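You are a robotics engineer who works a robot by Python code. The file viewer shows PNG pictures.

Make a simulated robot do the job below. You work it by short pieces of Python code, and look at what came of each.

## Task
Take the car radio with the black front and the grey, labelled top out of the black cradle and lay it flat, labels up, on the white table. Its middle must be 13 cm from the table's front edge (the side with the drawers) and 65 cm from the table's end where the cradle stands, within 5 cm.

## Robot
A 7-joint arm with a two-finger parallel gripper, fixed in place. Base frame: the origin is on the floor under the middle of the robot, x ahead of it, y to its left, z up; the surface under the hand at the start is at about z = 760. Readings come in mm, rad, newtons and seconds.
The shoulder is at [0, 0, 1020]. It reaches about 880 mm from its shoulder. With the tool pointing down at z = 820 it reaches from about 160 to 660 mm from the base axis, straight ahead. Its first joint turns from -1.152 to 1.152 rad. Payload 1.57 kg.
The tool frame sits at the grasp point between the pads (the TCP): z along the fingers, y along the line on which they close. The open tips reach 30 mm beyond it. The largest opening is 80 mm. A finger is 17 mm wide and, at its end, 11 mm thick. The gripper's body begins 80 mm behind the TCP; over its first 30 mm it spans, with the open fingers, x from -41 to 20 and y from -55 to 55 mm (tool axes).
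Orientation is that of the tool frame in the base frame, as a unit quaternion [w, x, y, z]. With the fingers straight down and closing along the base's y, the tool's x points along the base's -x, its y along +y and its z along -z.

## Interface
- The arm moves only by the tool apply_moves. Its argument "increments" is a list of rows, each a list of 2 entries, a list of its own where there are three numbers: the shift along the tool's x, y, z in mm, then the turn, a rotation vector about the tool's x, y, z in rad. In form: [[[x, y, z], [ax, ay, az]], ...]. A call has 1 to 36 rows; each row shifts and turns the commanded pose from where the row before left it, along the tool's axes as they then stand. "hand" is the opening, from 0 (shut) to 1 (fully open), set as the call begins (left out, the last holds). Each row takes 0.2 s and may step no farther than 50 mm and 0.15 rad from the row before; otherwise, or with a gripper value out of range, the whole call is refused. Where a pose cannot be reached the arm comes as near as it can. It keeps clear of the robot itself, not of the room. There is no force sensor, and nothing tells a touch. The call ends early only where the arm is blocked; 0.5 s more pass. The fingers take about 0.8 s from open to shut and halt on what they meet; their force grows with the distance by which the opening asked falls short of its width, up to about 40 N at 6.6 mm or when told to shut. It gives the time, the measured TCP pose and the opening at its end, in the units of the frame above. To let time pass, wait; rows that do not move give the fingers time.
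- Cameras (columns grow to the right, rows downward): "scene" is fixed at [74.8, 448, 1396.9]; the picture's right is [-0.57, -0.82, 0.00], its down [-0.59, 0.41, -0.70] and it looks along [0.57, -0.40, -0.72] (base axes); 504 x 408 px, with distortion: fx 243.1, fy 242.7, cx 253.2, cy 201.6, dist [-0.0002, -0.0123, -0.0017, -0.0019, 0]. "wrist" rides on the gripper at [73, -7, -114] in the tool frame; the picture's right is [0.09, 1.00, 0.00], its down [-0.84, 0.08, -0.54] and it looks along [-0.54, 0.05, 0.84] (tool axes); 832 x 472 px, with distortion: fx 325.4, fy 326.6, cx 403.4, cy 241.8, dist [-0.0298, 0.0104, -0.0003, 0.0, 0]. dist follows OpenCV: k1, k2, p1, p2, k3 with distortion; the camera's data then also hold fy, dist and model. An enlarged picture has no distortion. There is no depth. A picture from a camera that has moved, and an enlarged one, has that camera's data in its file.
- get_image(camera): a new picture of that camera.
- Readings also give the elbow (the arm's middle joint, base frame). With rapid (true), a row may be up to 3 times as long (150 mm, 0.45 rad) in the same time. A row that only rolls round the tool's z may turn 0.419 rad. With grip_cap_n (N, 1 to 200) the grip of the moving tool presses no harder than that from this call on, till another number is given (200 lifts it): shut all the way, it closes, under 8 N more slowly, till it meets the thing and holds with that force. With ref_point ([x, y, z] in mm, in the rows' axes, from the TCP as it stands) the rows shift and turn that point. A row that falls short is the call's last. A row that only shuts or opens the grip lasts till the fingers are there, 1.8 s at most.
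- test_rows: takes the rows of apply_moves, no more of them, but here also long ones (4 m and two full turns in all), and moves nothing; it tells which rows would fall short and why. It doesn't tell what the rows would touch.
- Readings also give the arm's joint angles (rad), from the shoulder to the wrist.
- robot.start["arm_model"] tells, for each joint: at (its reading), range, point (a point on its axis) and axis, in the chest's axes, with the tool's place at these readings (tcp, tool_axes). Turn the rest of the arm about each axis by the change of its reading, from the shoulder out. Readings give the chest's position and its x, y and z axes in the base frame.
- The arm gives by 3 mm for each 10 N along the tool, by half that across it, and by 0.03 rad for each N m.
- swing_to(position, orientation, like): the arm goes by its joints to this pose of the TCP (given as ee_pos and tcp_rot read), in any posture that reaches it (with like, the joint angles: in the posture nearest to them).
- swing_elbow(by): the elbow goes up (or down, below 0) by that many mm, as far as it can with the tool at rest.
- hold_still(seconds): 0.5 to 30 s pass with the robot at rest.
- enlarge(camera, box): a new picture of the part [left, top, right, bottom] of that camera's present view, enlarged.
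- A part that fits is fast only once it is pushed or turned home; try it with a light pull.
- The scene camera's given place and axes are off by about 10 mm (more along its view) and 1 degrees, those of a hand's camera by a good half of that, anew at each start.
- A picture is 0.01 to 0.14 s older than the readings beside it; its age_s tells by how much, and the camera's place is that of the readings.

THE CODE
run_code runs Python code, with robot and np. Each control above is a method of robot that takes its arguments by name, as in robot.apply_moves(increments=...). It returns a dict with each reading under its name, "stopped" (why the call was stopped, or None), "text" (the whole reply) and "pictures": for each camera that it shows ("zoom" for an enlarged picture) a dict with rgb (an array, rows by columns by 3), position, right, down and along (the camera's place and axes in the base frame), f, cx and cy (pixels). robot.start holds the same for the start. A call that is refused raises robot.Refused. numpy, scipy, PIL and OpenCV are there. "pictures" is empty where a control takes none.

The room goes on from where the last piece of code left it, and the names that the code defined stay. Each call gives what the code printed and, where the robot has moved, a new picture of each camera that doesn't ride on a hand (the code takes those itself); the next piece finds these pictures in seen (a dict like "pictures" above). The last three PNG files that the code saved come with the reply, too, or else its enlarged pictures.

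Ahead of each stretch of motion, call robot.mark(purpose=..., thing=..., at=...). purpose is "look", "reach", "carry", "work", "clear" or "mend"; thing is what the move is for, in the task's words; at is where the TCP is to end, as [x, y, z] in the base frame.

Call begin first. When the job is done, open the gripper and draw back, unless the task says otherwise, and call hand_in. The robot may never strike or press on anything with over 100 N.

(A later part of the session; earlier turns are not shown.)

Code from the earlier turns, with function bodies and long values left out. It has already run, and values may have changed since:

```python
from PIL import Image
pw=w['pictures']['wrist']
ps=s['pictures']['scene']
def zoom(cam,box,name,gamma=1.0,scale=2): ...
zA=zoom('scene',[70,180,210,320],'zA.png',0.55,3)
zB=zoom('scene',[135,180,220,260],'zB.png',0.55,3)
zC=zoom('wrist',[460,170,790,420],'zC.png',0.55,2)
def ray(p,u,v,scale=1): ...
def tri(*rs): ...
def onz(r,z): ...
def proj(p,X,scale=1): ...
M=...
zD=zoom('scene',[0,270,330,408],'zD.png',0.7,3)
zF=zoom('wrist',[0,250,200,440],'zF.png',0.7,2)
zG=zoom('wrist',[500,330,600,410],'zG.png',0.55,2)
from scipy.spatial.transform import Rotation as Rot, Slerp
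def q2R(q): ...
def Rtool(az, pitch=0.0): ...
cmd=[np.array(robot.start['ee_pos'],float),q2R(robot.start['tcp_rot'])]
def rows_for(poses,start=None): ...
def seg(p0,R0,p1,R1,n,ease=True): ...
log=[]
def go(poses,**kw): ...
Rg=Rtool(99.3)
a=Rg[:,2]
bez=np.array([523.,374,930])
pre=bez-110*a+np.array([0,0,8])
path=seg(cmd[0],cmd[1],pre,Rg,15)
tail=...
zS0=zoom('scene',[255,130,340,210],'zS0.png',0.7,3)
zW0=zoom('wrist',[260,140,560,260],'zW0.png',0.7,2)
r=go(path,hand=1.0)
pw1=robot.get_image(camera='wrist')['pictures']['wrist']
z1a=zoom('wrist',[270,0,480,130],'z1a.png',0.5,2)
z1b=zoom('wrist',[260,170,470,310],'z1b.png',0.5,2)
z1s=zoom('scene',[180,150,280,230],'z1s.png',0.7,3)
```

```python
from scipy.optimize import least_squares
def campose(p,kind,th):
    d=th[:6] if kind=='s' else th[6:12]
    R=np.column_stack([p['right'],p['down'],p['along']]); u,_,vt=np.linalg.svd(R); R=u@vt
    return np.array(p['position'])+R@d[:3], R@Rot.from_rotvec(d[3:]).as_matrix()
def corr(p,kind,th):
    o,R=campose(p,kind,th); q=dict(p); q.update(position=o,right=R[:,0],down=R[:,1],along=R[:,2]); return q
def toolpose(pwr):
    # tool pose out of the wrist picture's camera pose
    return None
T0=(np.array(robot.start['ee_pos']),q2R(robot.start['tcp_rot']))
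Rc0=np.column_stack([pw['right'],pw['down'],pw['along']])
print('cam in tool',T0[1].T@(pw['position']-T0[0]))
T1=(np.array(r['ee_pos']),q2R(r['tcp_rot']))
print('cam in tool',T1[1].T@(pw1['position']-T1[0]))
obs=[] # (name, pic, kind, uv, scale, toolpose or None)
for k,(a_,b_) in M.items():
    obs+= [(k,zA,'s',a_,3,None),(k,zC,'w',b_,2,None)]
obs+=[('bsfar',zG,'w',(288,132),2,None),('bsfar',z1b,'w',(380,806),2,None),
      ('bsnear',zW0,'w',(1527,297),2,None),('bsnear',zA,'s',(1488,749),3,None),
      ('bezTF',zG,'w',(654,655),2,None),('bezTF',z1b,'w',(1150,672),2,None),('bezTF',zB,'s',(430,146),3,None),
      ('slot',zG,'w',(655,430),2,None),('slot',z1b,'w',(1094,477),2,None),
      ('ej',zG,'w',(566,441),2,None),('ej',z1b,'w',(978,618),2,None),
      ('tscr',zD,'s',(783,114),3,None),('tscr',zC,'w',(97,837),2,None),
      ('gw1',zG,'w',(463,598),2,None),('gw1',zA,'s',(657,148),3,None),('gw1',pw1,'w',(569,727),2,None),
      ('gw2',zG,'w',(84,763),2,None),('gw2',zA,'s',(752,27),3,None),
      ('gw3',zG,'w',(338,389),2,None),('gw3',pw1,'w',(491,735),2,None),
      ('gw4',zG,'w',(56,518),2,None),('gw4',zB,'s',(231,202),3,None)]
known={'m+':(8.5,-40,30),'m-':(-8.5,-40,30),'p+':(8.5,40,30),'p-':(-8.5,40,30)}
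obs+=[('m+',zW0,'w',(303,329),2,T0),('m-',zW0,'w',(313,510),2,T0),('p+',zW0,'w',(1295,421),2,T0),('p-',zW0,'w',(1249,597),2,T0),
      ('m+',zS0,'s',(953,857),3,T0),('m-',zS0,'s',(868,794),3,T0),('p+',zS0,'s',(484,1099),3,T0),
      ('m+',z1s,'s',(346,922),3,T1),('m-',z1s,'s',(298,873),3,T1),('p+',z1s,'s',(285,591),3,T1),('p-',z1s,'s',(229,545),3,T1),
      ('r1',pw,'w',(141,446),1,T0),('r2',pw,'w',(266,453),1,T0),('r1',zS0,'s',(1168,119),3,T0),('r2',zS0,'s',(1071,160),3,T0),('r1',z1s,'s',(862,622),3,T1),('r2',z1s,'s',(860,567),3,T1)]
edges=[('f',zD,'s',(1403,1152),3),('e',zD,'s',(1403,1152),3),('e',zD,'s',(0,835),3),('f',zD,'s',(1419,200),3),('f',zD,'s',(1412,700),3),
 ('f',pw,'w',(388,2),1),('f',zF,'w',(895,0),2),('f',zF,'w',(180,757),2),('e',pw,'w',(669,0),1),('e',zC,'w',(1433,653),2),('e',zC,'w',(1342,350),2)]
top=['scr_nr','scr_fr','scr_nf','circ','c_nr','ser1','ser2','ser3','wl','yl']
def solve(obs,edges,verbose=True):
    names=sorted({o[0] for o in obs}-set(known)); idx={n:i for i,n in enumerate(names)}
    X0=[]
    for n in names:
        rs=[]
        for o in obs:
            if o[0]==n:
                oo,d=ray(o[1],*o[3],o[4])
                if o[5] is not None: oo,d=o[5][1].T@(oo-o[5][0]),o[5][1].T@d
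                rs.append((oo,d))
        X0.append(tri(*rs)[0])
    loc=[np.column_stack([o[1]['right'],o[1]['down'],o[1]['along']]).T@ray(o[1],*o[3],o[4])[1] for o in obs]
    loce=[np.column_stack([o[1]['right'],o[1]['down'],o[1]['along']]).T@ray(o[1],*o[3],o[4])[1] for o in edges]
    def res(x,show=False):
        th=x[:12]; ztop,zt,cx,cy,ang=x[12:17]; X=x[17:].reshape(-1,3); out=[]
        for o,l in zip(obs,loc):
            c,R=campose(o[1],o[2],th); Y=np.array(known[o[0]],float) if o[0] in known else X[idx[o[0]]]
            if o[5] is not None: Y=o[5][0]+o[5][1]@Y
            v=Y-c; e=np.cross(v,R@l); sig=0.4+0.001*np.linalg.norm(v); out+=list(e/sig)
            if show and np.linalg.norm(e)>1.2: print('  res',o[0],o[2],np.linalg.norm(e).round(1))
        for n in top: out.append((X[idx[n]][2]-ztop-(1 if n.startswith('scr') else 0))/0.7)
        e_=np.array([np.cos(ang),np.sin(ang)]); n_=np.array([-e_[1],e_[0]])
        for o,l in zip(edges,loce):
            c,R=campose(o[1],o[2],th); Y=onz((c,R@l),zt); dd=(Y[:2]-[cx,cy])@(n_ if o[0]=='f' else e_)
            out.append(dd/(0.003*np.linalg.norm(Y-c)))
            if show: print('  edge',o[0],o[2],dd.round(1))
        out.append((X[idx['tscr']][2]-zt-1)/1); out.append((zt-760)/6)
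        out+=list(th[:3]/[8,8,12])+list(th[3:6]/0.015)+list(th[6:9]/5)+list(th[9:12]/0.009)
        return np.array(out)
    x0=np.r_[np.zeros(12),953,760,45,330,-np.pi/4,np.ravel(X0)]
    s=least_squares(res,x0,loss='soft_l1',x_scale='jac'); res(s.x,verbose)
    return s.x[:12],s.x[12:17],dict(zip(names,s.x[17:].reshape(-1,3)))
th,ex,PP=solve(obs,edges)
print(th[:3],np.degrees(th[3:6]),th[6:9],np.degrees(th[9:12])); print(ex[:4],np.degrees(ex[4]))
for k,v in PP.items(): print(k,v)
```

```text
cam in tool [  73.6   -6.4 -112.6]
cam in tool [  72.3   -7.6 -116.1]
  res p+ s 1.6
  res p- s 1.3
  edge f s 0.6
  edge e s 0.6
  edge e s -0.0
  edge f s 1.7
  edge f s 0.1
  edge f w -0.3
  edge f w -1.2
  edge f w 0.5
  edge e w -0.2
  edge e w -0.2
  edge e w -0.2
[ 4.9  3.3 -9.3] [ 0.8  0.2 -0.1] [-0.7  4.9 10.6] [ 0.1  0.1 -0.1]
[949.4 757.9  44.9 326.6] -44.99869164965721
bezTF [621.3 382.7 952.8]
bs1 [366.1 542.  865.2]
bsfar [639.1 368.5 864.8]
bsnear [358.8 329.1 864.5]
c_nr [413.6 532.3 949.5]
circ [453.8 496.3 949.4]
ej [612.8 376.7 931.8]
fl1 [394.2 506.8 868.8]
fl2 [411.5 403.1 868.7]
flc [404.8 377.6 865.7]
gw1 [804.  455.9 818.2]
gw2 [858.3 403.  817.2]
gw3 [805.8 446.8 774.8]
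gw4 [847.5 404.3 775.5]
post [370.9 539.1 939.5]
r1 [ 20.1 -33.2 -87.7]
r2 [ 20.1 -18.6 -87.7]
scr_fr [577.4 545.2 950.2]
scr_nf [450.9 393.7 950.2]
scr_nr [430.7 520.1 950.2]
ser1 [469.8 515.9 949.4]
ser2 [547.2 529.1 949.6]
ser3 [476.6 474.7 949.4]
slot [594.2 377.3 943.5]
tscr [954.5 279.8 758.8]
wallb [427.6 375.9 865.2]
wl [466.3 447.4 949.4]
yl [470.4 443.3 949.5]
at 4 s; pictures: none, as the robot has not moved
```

```python
def cr(p,kind,u,v,s): return ray(corr(p,kind,th),u,v,s)
def onplane(r_,p0,n): o,d=r_; return o+d*((p0-o)@n)/(d@n)
zt_=ex[0]
C={n:onz(cr(zA,'s',*uv,3),zt_) for n,uv in {'c_nr':(577,833),'c_fr':(301,405),'c_ff':(851,120),'c_nf':(1178,446)}.items()}
print(C); print(np.linalg.norm(C['c_nr']-C['c_fr']),np.linalg.norm(C['c_nf']-C['c_ff']),np.linalg.norm(C['c_nr']-C['c_nf']),np.linalg.norm(C['c_fr']-C['c_ff']))
av=(C['c_nr']+C['c_fr']-C['c_nf']-C['c_ff']); lv=(C['c_ff']+C['c_fr']-C['c_nf']-C['c_nr'])
print(np.degrees(np.arctan2(av[1],av[0])),np.degrees(np.arctan2(lv[1],lv[0]))+90)
az=99.6; a=np.array([np.cos(np.radians(az)),np.sin(np.radians(az)),0]); l=np.array([a[1],-a[0],0])
O=(C['c_nf']+C['c_ff'])/2; O[2]=0; print('O',O)
def L(X): return np.array([(X-O)@l,(X-O)@a,X[2]])
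for k in PP: print(k,L(PP[k]))
fp=PP['slot']
for n,(p,uv) in {'BLfar':(z1b,(708,640)),'TLfar':(z1b,(1150,672)),'B1':(z1b,(699,100)),'T1':(z1b,(1237,100)),'B2':(z1a,(626,100)),'T2':(z1a,(1366,100)),'B3':(z1a,(628,900)),'T3':(z1a,(1252,900)),
  'disp1':(z1a,(872,620)),'disp2':(z1a,(1088,646)),'disp3':(z1b,(887,331)),'disp4':(z1b,(1049,346)),'slot1':(z1a,(1150,380)),'slot2':(z1a,(1205,382)),'slot3':(z1b,(1066,476)),'seek1':(z1a,(680,628)),'seek2':(z1a,(810,640)),'mute':(z1b,(843,326))}.items():
    print(n,L(onplane(cr(p,'w',*uv,2),fp,a)))
for n,(p,uv) in {'railN':(z1a,(257,158)),'railF':(z1b,(452,367)),'railF2':(z1b,(461,516)),'wallF':(z1b,(465,575))}.items(): print(n,L(onz(cr(p,'w',*uv,2),864.5)))
for n,uv in {'bezNF':(1012,708),'bezNR':(935,757),'bezFR':(355,185),'bezFF':(430,146)}.items(): print(n,L(onz(cr(zB,'s',*uv,3),952.8)))
print('base edge',[L(onz(cr(zA,'s',*uv,3),864.5)) for uv in [(1075,170),(1500,555)]])
```

```text
{'c_nr': array([413.5, 532.2, 949.4]), 'c_fr': array([588.5, 562.2, 949.4]), 'c_ff': array([615.9, 401.4, 949.4]), 'c_nf': array([439. , 370.9, 949.4])}
177.60761095598437 179.46083542089391 163.24022446675323 163.08193045384823
99.32576085027763 99.74931989853106
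O [527.4 386.2   0. ]
bezTF [ 91.9 -19.1 952.8]
bs1 [-133.1  180.5  865.2]
bsfar [107.1 -36.  864.8]
bsnear [-175.8  -28.1  864.5]
c_nr [-87.9 163.1 949.5]
circ [-54.3 120.9 949.4]
ej [ 82.6 -23.6 931.8]
fl1 [-111.2  141.2  868.8]
fl2 [-111.5   36.1  868.7]
flc [-122.3   12.1  865.7]
gw1 [284.3  22.7 818.2]
gw2 [329.1 -38.6 817.2]
gw3 [284.6  13.3 774.8]
gw4 [318.6 -35.5 775.5]
post [-128.8  176.9  939.5]
r1 [-570.1 -328.9  -87.7]
r2 [-567.8 -314.4  -87.7]
scr_fr [ 75.8 148.5 950.2]
scr_nf [-74.2  20.2 950.2]
scr_nr [-73.  148.2 950.2]
ser1 [-35.2 137.6 949.4]
ser2 [ 43.3 137.6 949.6]
ser3 [-35.4  95.7 949.4]
slot [ 64.4 -19.9 943.5]
tscr [ 403.4 -176.1  758.8]
wallb [-100.2    6.5  865.2]
wl [-50.   70.6 949.4]
yl [-46.7  65.8 949.5]
BLfar [ 92.  -19.9 900.3]
TLfar [ 91.7 -19.9 953.1]
B1 [ 23.  -19.9 899.2]
T1 [ 17.7 -19.9 953.7]
B2 [-74.7 -19.9 899.5]
T2 [-80.  -19.9 953.5]
B3 [-17.8 -19.9 899.7]
T3 [-23.1 -19.9 953.6]
disp1 [-41.9 -19.9 919.5]
disp2 [-41.7 -19.9 937.2]
disp3 [ 48.  -19.9 919.5]
disp4 [ 48.1 -19.9 937.1]
slot1 [-60.9 -19.9 940. ]
slot2 [-61.1 -19.9 944.2]
slot3 [ 64.8 -19.9 940.5]
seek1 [-39.7 -19.9 903.9]
seek2 [-39.9 -19.9 914.5]
mute [ 47.8 -19.9 914.7]
railN [-68.3   7.9 864.5]
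railF [ 74.1   8.  864.5]
railF2 [ 96.1   7.3 864.5]
wallF [105.4   7.2 864.5]
bezNF [-89.8 -18.2 952.8]
bezNR [-89.6  -4.2 952.8]
bezFR [ 90.2  -3.7 952.8]
bezFF [ 90.3 -18.3 952.8]
base edge [array([109.5, -70.9, 864.5]), array([-127.2,  -73.2,  864.5])]
at 4 s; pictures: none, as the robot has not moved
```

```python
az=99.55; a=np.array([np.cos(np.radians(az)),np.sin(np.radians(az)),0]); l=np.array([a[1],-a[0],0]); Z=np.array([0,0,1.])
Rg=Rtool(az)
G=O+1.5*l-5*a+927*Z
print('ears',[L(onplane(cr(z1b,'w',*uv,2),O-2*a,a)) for uv in [(725,648),(1115,678)]])
print(G,L(cmd[0]))
mid=G-65*a
path=seg(cmd[0],cmd[1],mid,Rg,2,False)+[(G-k*a,Rg) for k in (42,24,10,3,0)]
robot.mark(purpose='reach',thing='car radio',at=G.tolist())
r=go(path,hand=0.92)
def wpic(name,g=0.6):
    p=robot.get_image(camera='wrist')['pictures']['wrist']; Image.fromarray((255*(p['rgb']/255.)**g).astype(np.uint8)).resize((1664,944),Image.LANCZOS).save(name); return p
pw2=wpic('w2.png')
z2s=zoom('scene',[135,170,235,250],'z2s.png',0.55,3)
```

```text
ears [array([106.9,  -2. , 899.9]), array([106.9,  -2. , 950.6])]
[529.7 381.5 927. ] [  -6.9 -121.2  938. ]
time_s: 5.2
ee_pos: [528.2, 382.2, 924.0]
tcp_rot: [-0.056, -0.059, 0.704, 0.706]
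width: 73.9
joint angles: [-0.283, 1.119, 0.319, 0.864, 1.653, 1.482, -0.738]
elbow: [338.7, 100.2, 1096.9]
joints allow a turn about the tool's z of: [3.665, -2.443]
chest position: [-0.4, -0.1, 1019.7]
chest axes: [[1.0, 0.0, 0.0], [0.0, 1.0, 0.0], [0.0, 0.0, 1.0]]
stopped None pos err [-1.5  0.7 -3. ] rot err mrad(tool) [-2.5 -3.9 -4.5]
z2s.png (408, 504, 3) {'f': 1226.8, 'cx': 595.5, 'cy': 161.3}
at 5 s; pictures: scene, w2.png, z2s.png
```

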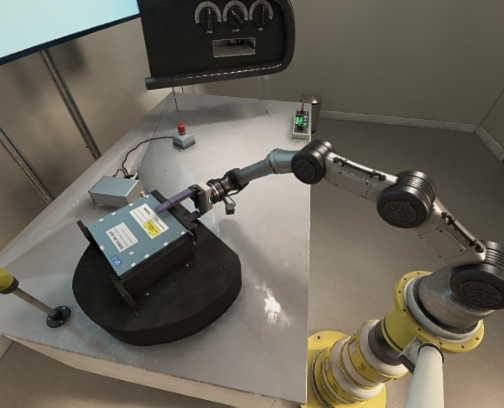

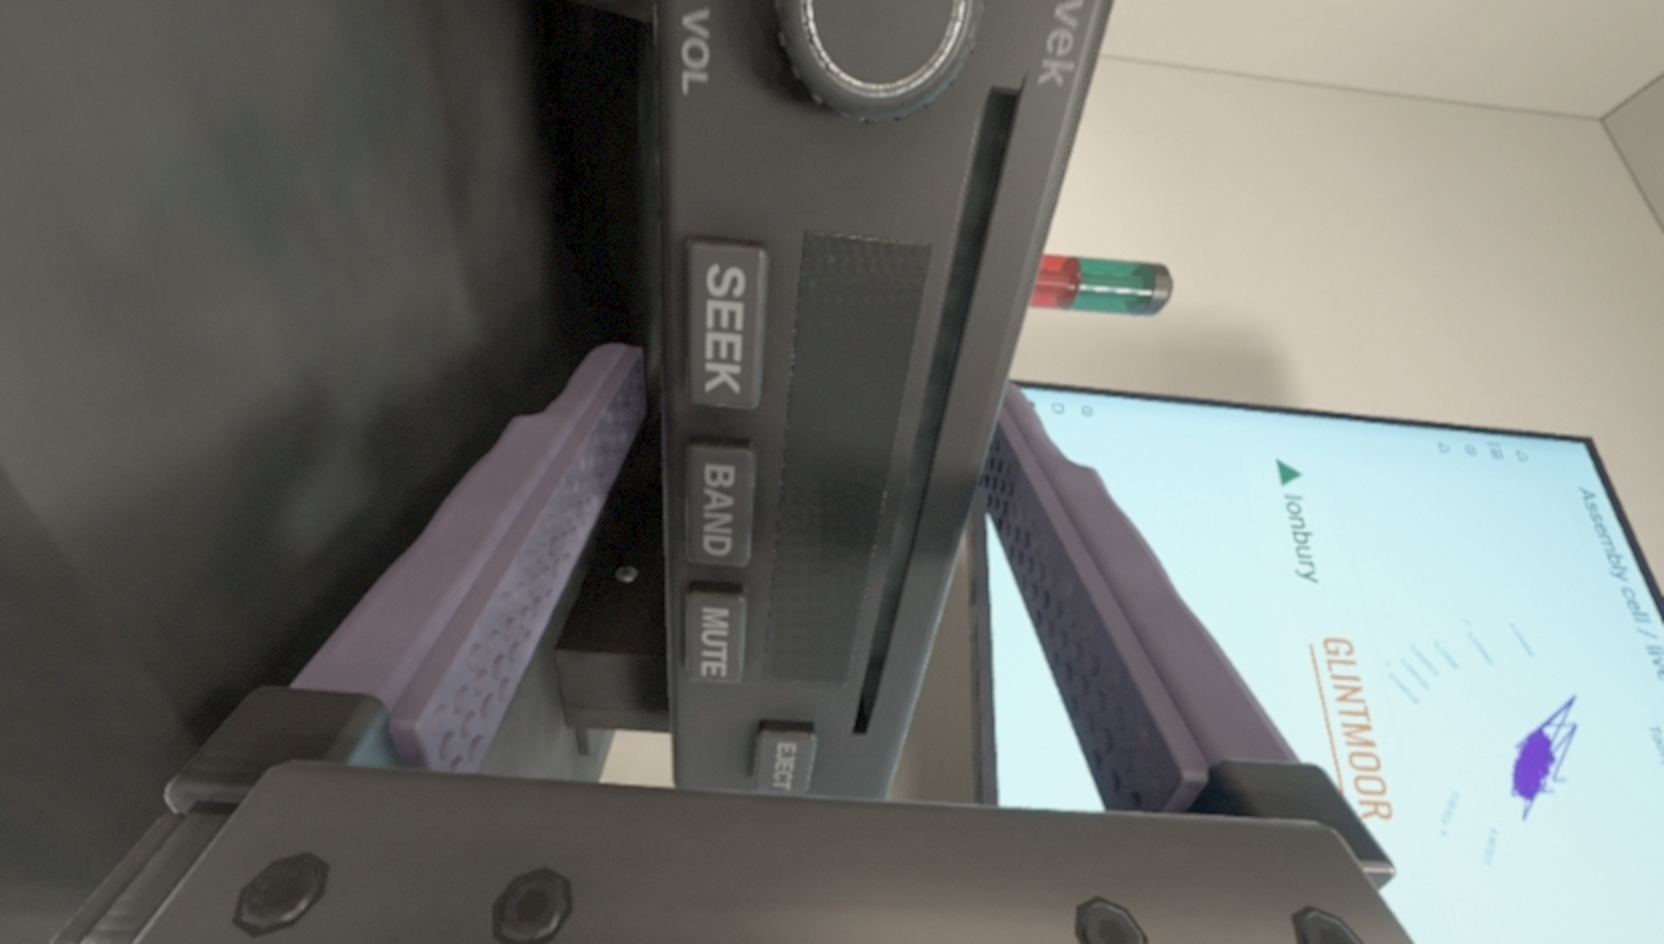

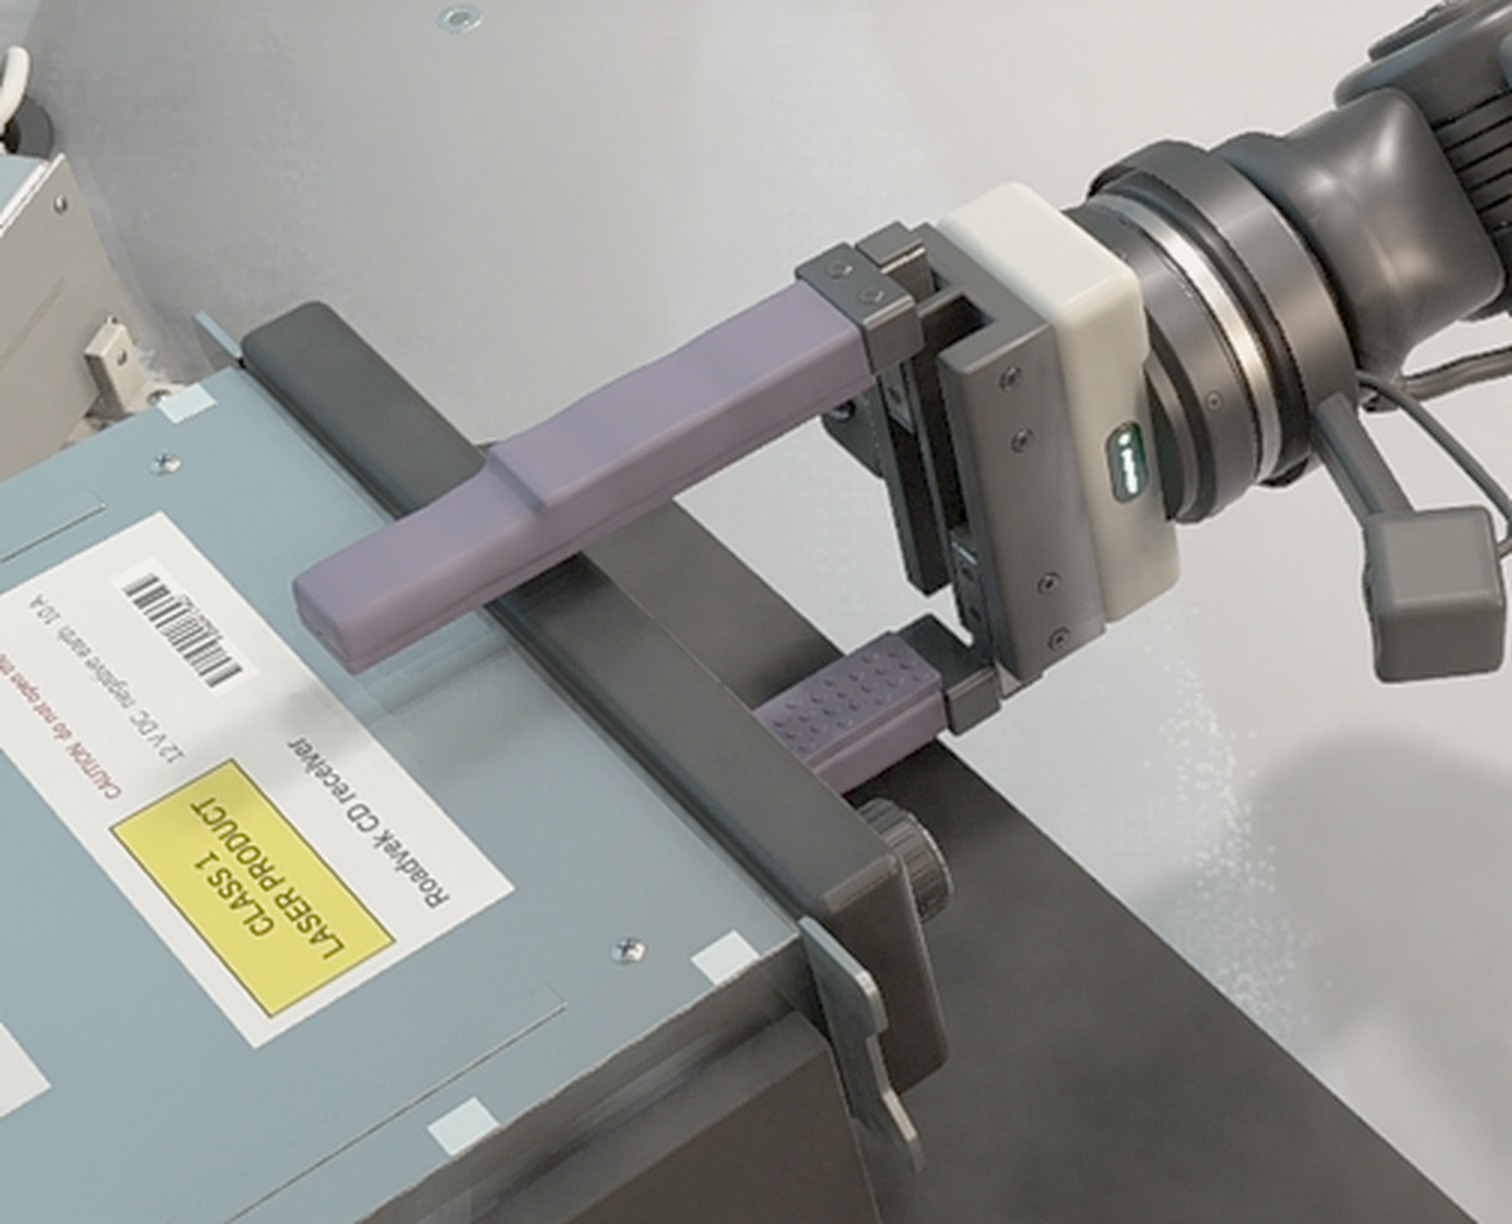

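```python
Rcam=T0[1].T@Rc0; u_,_,vt_=np.linalg.svd(Rcam); Rcam=u_@vt_
def intool(p):
    # the wrist picture with the camera in tool axes, refined
    q=dict(p); q.update(position=np.array([73.,-7,-114]),right=Rcam[:,0],down=Rcam[:,1],along=Rcam[:,2]); return corr(q,'w',th)
q=intool(zW0)
print('tips',[onz(ray(q,*uv,2),30) for uv in [(303,329),(313,510),(1295,421),(1249,597)]])
q=intool(pw2)
F={'disp1':((-41.9,-19.9,919.5),(806,232)),'disp2':((-41.7,-19.9,937.2),(932,244)),'disp3':((48,-19.9,919.5),(766,678)),'disp4':((48.1,-19.9,937.1),(850,683)),
   'slot2':((-61.1,-19.9,944.2),(1025,75)),'slot4':((64.4,-19.9,943.5),(866,734)),'slot3':((64.8,-19.9,940.5),(853,732)),
   'railF':((74.1,8,864.5),(557,650))}
def pnp(q,F,R0,t0):
    def f(x):
        R=Rot.from_rotvec(x[:3]).as_matrix()@R0
        return np.concatenate([proj(q,R@(np.array(X)-[0,0,926.5])+x[3:],2)-uv for X,uv in F.values()])
    s=least_squares(f,np.r_[0,0,0,t0]); return Rot.from_rotvec(s.x[:3]).as_matrix()@R0,s.x,np.abs(s.fun).max()
R0=np.array([[-1,0,0],[0,0,1],[0,1,0.]])
Rr,x,e=pnp(q,F,R0,[0,0,5]); print(np.degrees(x[:3]),x[3:],e)
zf=x[5]-19.9
print([onz(ray(q,*uv,2),zf) for uv in [(651,100),(662,450),(672,750),(1085,100),(1003,400),(900,750)]])
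```

```text
tips [array([  7. , -41.3,  30. ]), array([ -9.3, -41.3,  30. ]), array([ 6.8, 40.2, 30. ]), array([-10. ,  40.3,  30. ])]
[ 1.   1.5 -0.4] [3.9 1.1 2.9] 4.04501452340503
[array([ 58.1, -25.4, -17. ]), array([  9.3, -25.1, -17. ]), array([-68.8, -25. , -17. ]), array([ 63.2,  27. , -17. ]), array([ 23.1,  27.2, -17. ]), array([-63.9,  26.4, -17. ])]
at 5 s; pictures: none, as the robot has not moved
```

```python
G2=G+1.5*Z
r=go([(G2,Rg)]*5,hand=0.0)
pw3=wpic('w3.png')
if 48<r['width']<57:
    robot.mark(purpose='carry',thing='car radio',at=(G2+20*Z).tolist())
    r=go([(G2+k*Z,Rg) for k in (3,9,16,20)])
    pw4=wpic('w4.png')
    z4s=zoom('scene',[70,165,220,305],'z4s.png',0.55,3)
```

```text
time_s: 6.3
ee_pos: [529.0, 380.8, 928.0]
tcp_rot: [-0.058, -0.061, 0.704, 0.705]
width: 54.7
joint angles: [-0.281, 1.117, 0.316, 0.862, 1.646, 1.487, -0.731]
elbow: [338.7, 96.6, 1099.2]
joints allow a turn about the tool's z of: [3.665, -2.443]
chest position: [-0.4, -0.1, 1019.7]
chest axes: [[1.0, 0.0, 0.0], [0.0, 1.0, 0.0], [0.0, 0.0, 1.0]]
stopped None pos err [-0.7 -0.7 -0.5] rot err mrad(tool) [-1.1  1.8 -4.3]
time_s: 7.7
ee_pos: [529.3, 382.1, 945.8]
tcp_rot: [-0.06, -0.06, 0.71, 0.699]
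width: 54.7
joint angles: [-0.281, 1.072, 0.311, 0.885, 1.628, 1.475, -0.698]
elbow: [337.8, 97.5, 1116.0]
joints allow a turn about the tool's z of: [3.665, -2.443]
chest position: [-0.3, 0.0, 1019.7]
chest axes: [[1.0, 0.0, -0.0001], [0.0, 1.0, -0.0001], [0.0001, 0.0001, 1.0]]
stopped None pos err [-0.4  0.6 -2.7] rot err mrad(tool) [15.5  3.2  1.3]
z4s.png (408, 504, 3) {'f': 703.8, 'cx': 566.1, 'cy': 105.8}
at 8 s; pictures: scene, w3.png, w4.png, z4s.png
```

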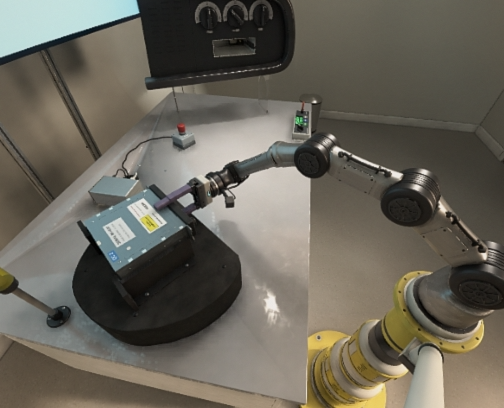

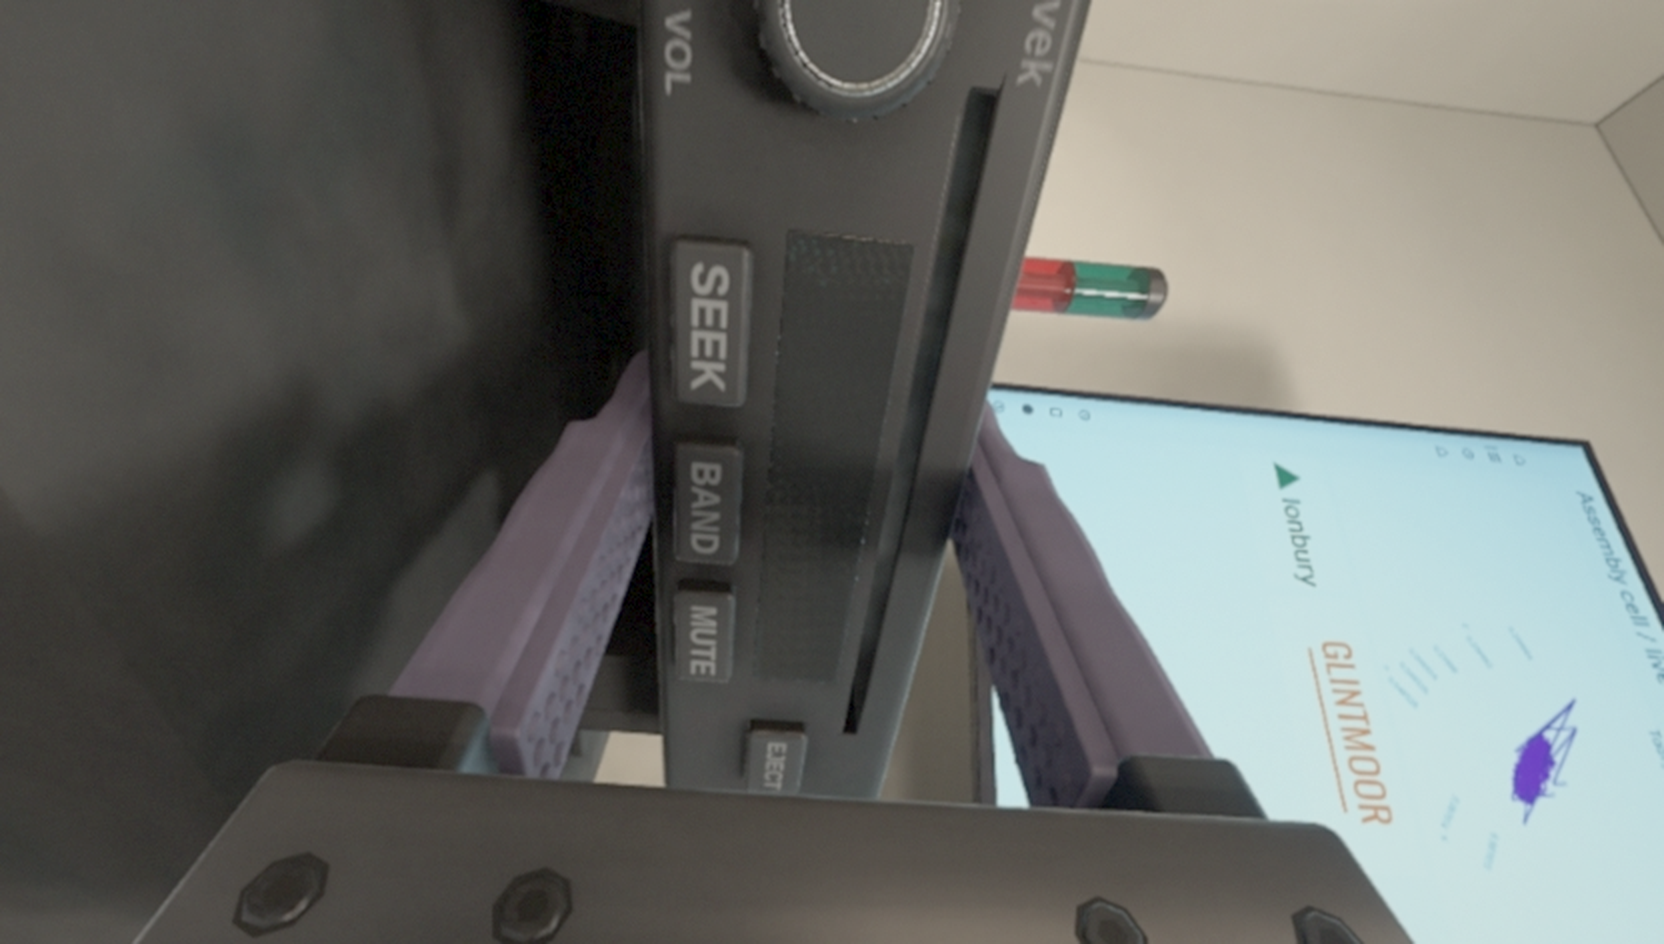

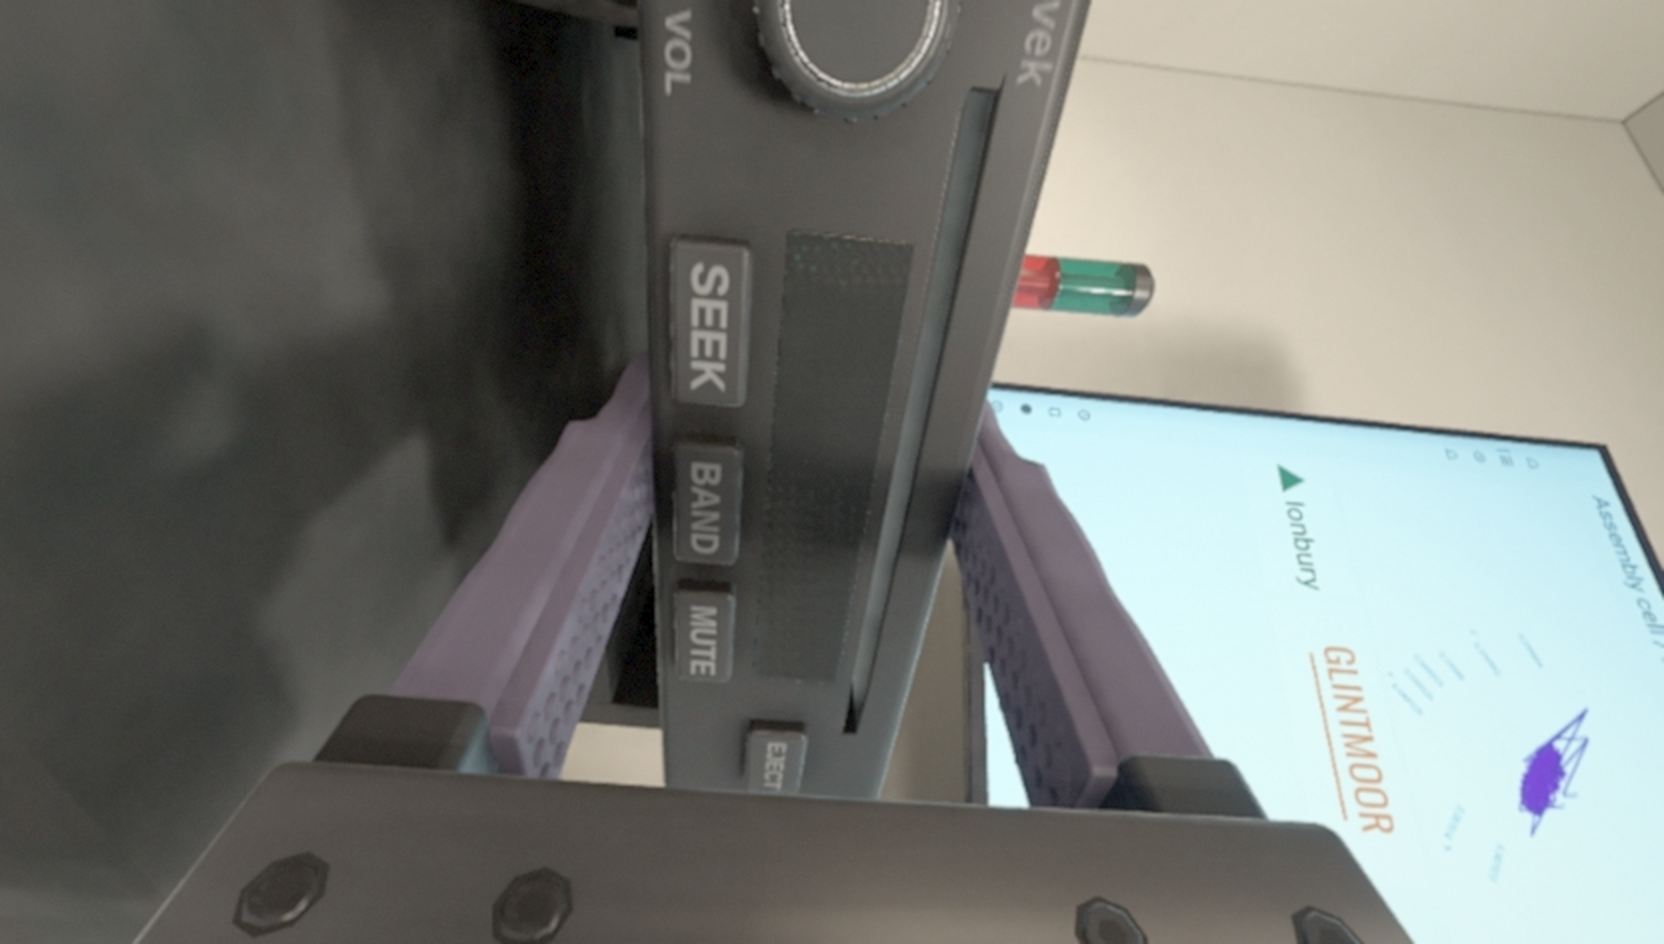

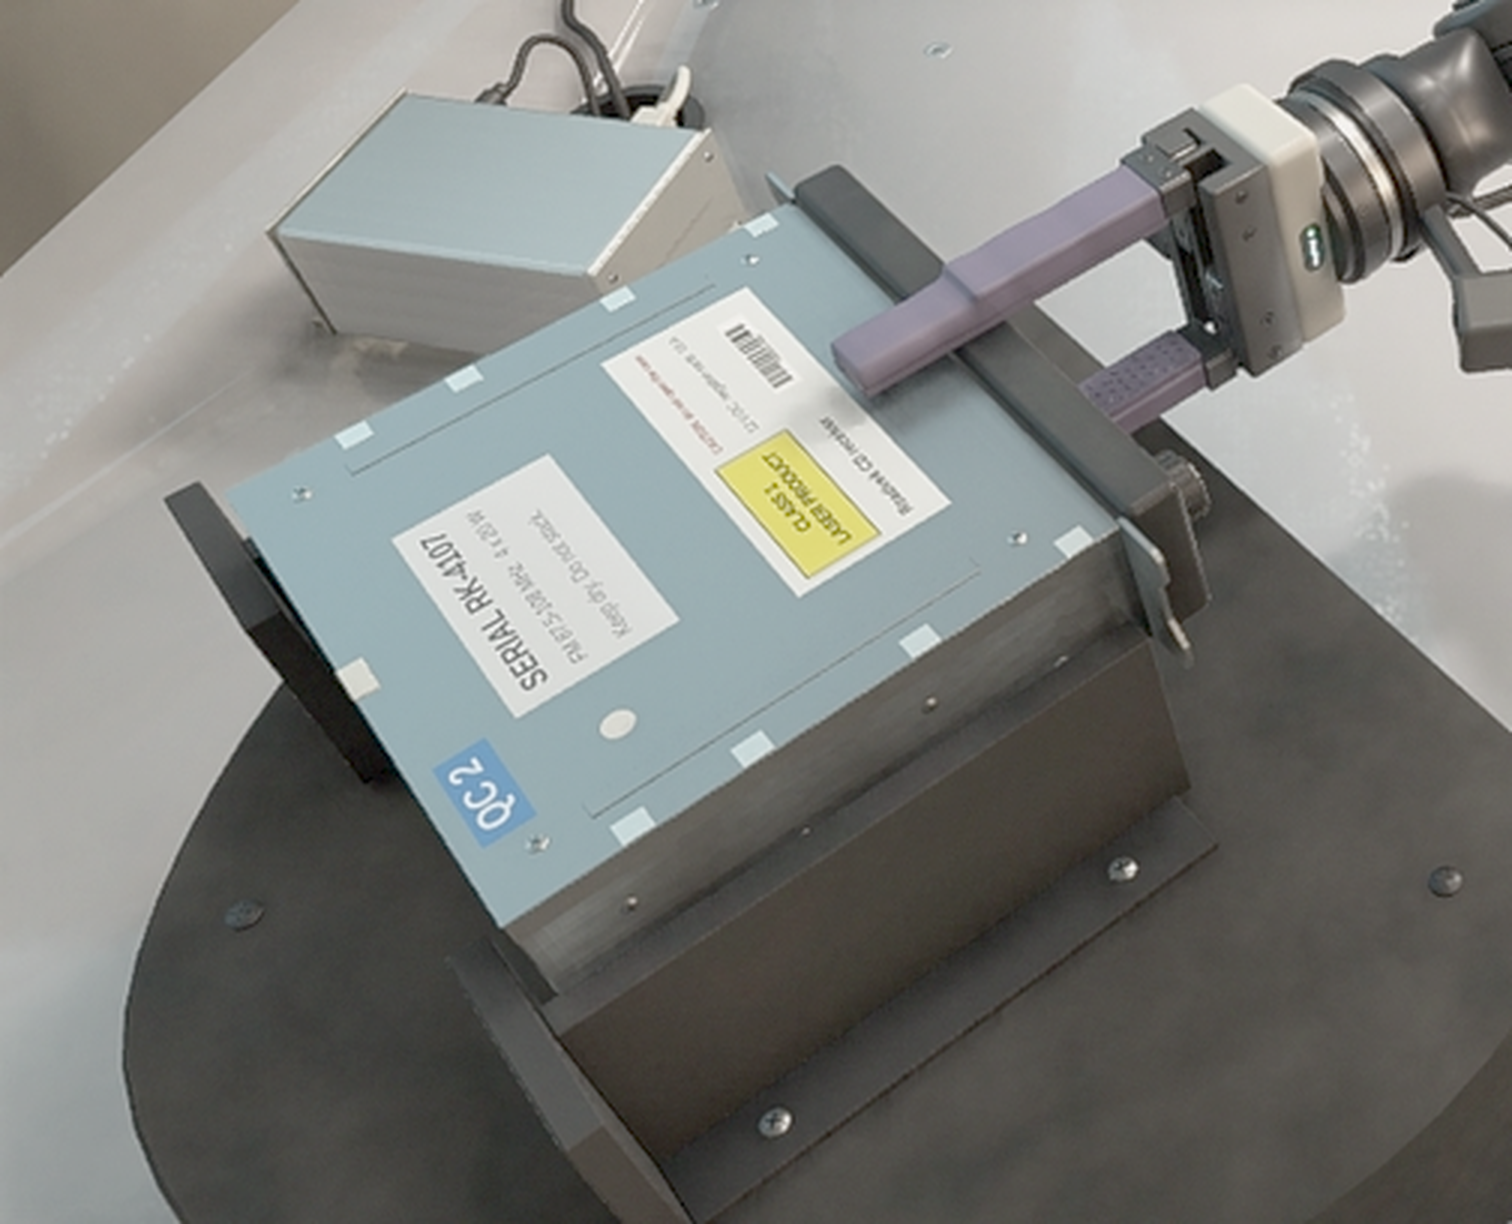

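```python
from scipy.interpolate import PchipInterpolator
corner=np.array([ex[2],ex[3],0]); e_=np.array([1,-1,0])/2**.5; n_=np.array([1,1,0])/2**.5
def Tb(e,n,z): return corner+e*e_+n*n_+z*Z
def toT(X): X=np.array(X); return np.array([(X-corner)@e_,(X-corner)@n_,X[2]])
H=Tb(650,-39,825)
p0=cmd[0].copy()
W=np.array([np.r_[p0,az],np.r_[p0+32*Z-2*a,az],np.r_[p0+56*Z-40*a,az-1],[535,200,1000,86],[515,20,945,63],[485,-130,865,47.5],np.r_[H,45]])
d=np.r_[0,np.cumsum(np.linalg.norm(np.diff(W[:,:3],axis=0),axis=1))]
sp=PchipInterpolator(d,W); N=24
v=np.minimum(np.minimum(np.arange(1,N+1)/4.5,np.arange(N,0,-1)/5.5),1); ss=np.cumsum(v)/v.sum()*d[-1]
path=[(sp(s)[:3],Rtool(float(sp(s)[3]))) for s in ss]
for p,R in path:
    cs=[p+R@np.array([sx,-30,sz]) for sx in(-107,107) for sz in (-15,170)]
    print(p,'radio corners a',np.array([L(c)[1] for c in cs]),'bottom',round(p[2]-32))
print(max(np.linalg.norm(x[0]) for x in rows_for(path)))
t=robot.test_rows(increments=rows_for(path+[(Tb(650,-39,785),Rtool(45)),(Tb(650,-105,785),Rtool(45)),(Tb(650,10,795),Rtool(45))]))['text']; print(t)
```

```text
[529.8 381.4 956.7] radio corners a [-20.1 164.9 -20.1 164.9] bottom 925
[529.9 380.6 971.4] radio corners a [-20.9 164.1 -20.9 164.1] bottom 939
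[531.  375.5 987.9] radio corners a [-26.2 158.8 -25.9 159.1] bottom 956
[ 536.   348.4 1003.7] radio corners a [-55.1 129.9 -52.2 132.8] bottom 972
[ 536.3  318.7 1004.3] radio corners a [-87.2  97.7 -78.9 106. ] bottom 972
[ 536.1  287.1 1003.7] radio corners a [-122.8   61.6 -105.3   79.1] bottom 972
[ 535.8  254.5 1002.6] radio corners a [-160.7   22.6 -131.5   51.7] bottom 971
[ 535.4  221.9 1001.2] radio corners a [-198.8  -17.4 -157.1   24.3] bottom 969
[534.8 190.6 999.3] radio corners a [-235.5  -56.5 -181.7   -2.7] bottom 967
[533.1 159.7 994.4] radio corners a [-271.9  -96.2 -205.   -29.3] bottom 962
[530.2 129.1 986.4] radio corners a [-308.3 -137.  -227.4  -56.1] bottom 954
[526.5  98.8 976.2] radio corners a [-344.2 -178.4 -249.2  -83.4] bottom 944
[522.2  68.8 964.7] radio corners a [-379.2 -219.7 -270.8 -111.3] bottom 933
[517.9  39.4 952.8] radio corners a [-413.  -260.1 -292.6 -139.6] bottom 921
[513.6  10.4 941.2] radio corners a [-445.4 -298.9 -314.8 -168.3] bottom 909
[508.6 -19.  929.1] radio corners a [-477.8 -337.9 -337.7 -197.8] bottom 897
[503.  -48.4 916. ] radio corners a [-509.6 -376.6 -360.9 -227.9] bottom 884
[497.1 -76.9 901.5] radio corners a [-540.  -413.8 -383.6 -257.4] bottom 869
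[ 491.2 -103.5  885.3] radio corners a [-568.1 -448.2 -405.1 -285.2] bottom 853
[ 486.1 -125.4  869. ] radio corners a [-590.8 -476.  -423.  -308.2] bottom 837
[ 482.3 -140.7  853.7] radio corners a [-606.5 -495.1 -435.7 -324.3] bottom 822
[ 479.6 -151.   839.8] radio corners a [-617.  -507.8 -444.3 -335.1] bottom 808
[ 477.8 -157.4  830. ] radio corners a [-623.5 -515.6 -449.7 -341.7] bottom 798
[ 476.9 -160.6  825. ] radio corners a [-626.6 -519.3 -452.3 -345. ] bottom 793
32.696990473068105
every row is in reach
at 8 s; pictures: scene
```

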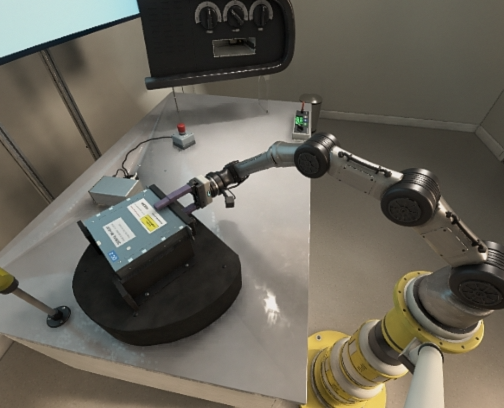

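```python
robot.mark(purpose='carry',thing='car radio',at=Tb(650,-39,786).tolist())
r=go(path)
pw5=wpic('w5.png')
c=proj(corr(ps,'s',th),Tb(650,20,815)); print(c)
z5s=zoom('scene',[int(c[0])-50,int(c[1])-40,int(c[0])+50,int(c[1])+40],'z5s.png',0.6,3)
```

```text
time_s: 13.7
ee_pos: [476.0, -160.4, 823.5]
tcp_rot: [0.269, 0.273, 0.653, 0.653]
width: 55.3
joint angles: [0.782, 0.939, 0.686, 1.203, 1.574, 1.567, -1.25]
elbow: [236.1, -233.6, 1091.2]
joints allow a turn about the tool's z of: [4.363, -1.92]
chest position: [-0.3, -0.1, 1019.7]
chest axes: [[1.0, 0.0, -0.0002], [0.0, 1.0, 0.0], [0.0002, 0.0, 1.0]]
stopped None pos err [-0.9  0.2 -1.5] rot err mrad(tool) [ 2.2 -1.4  5.2]
[307.7 180.5]
z5s.png (408, 504, 3) {'f': 1221.5, 'cx': -19.2, 'cy': 312.3}
at 14 s; pictures: scene, w5.png, z5s.png
```

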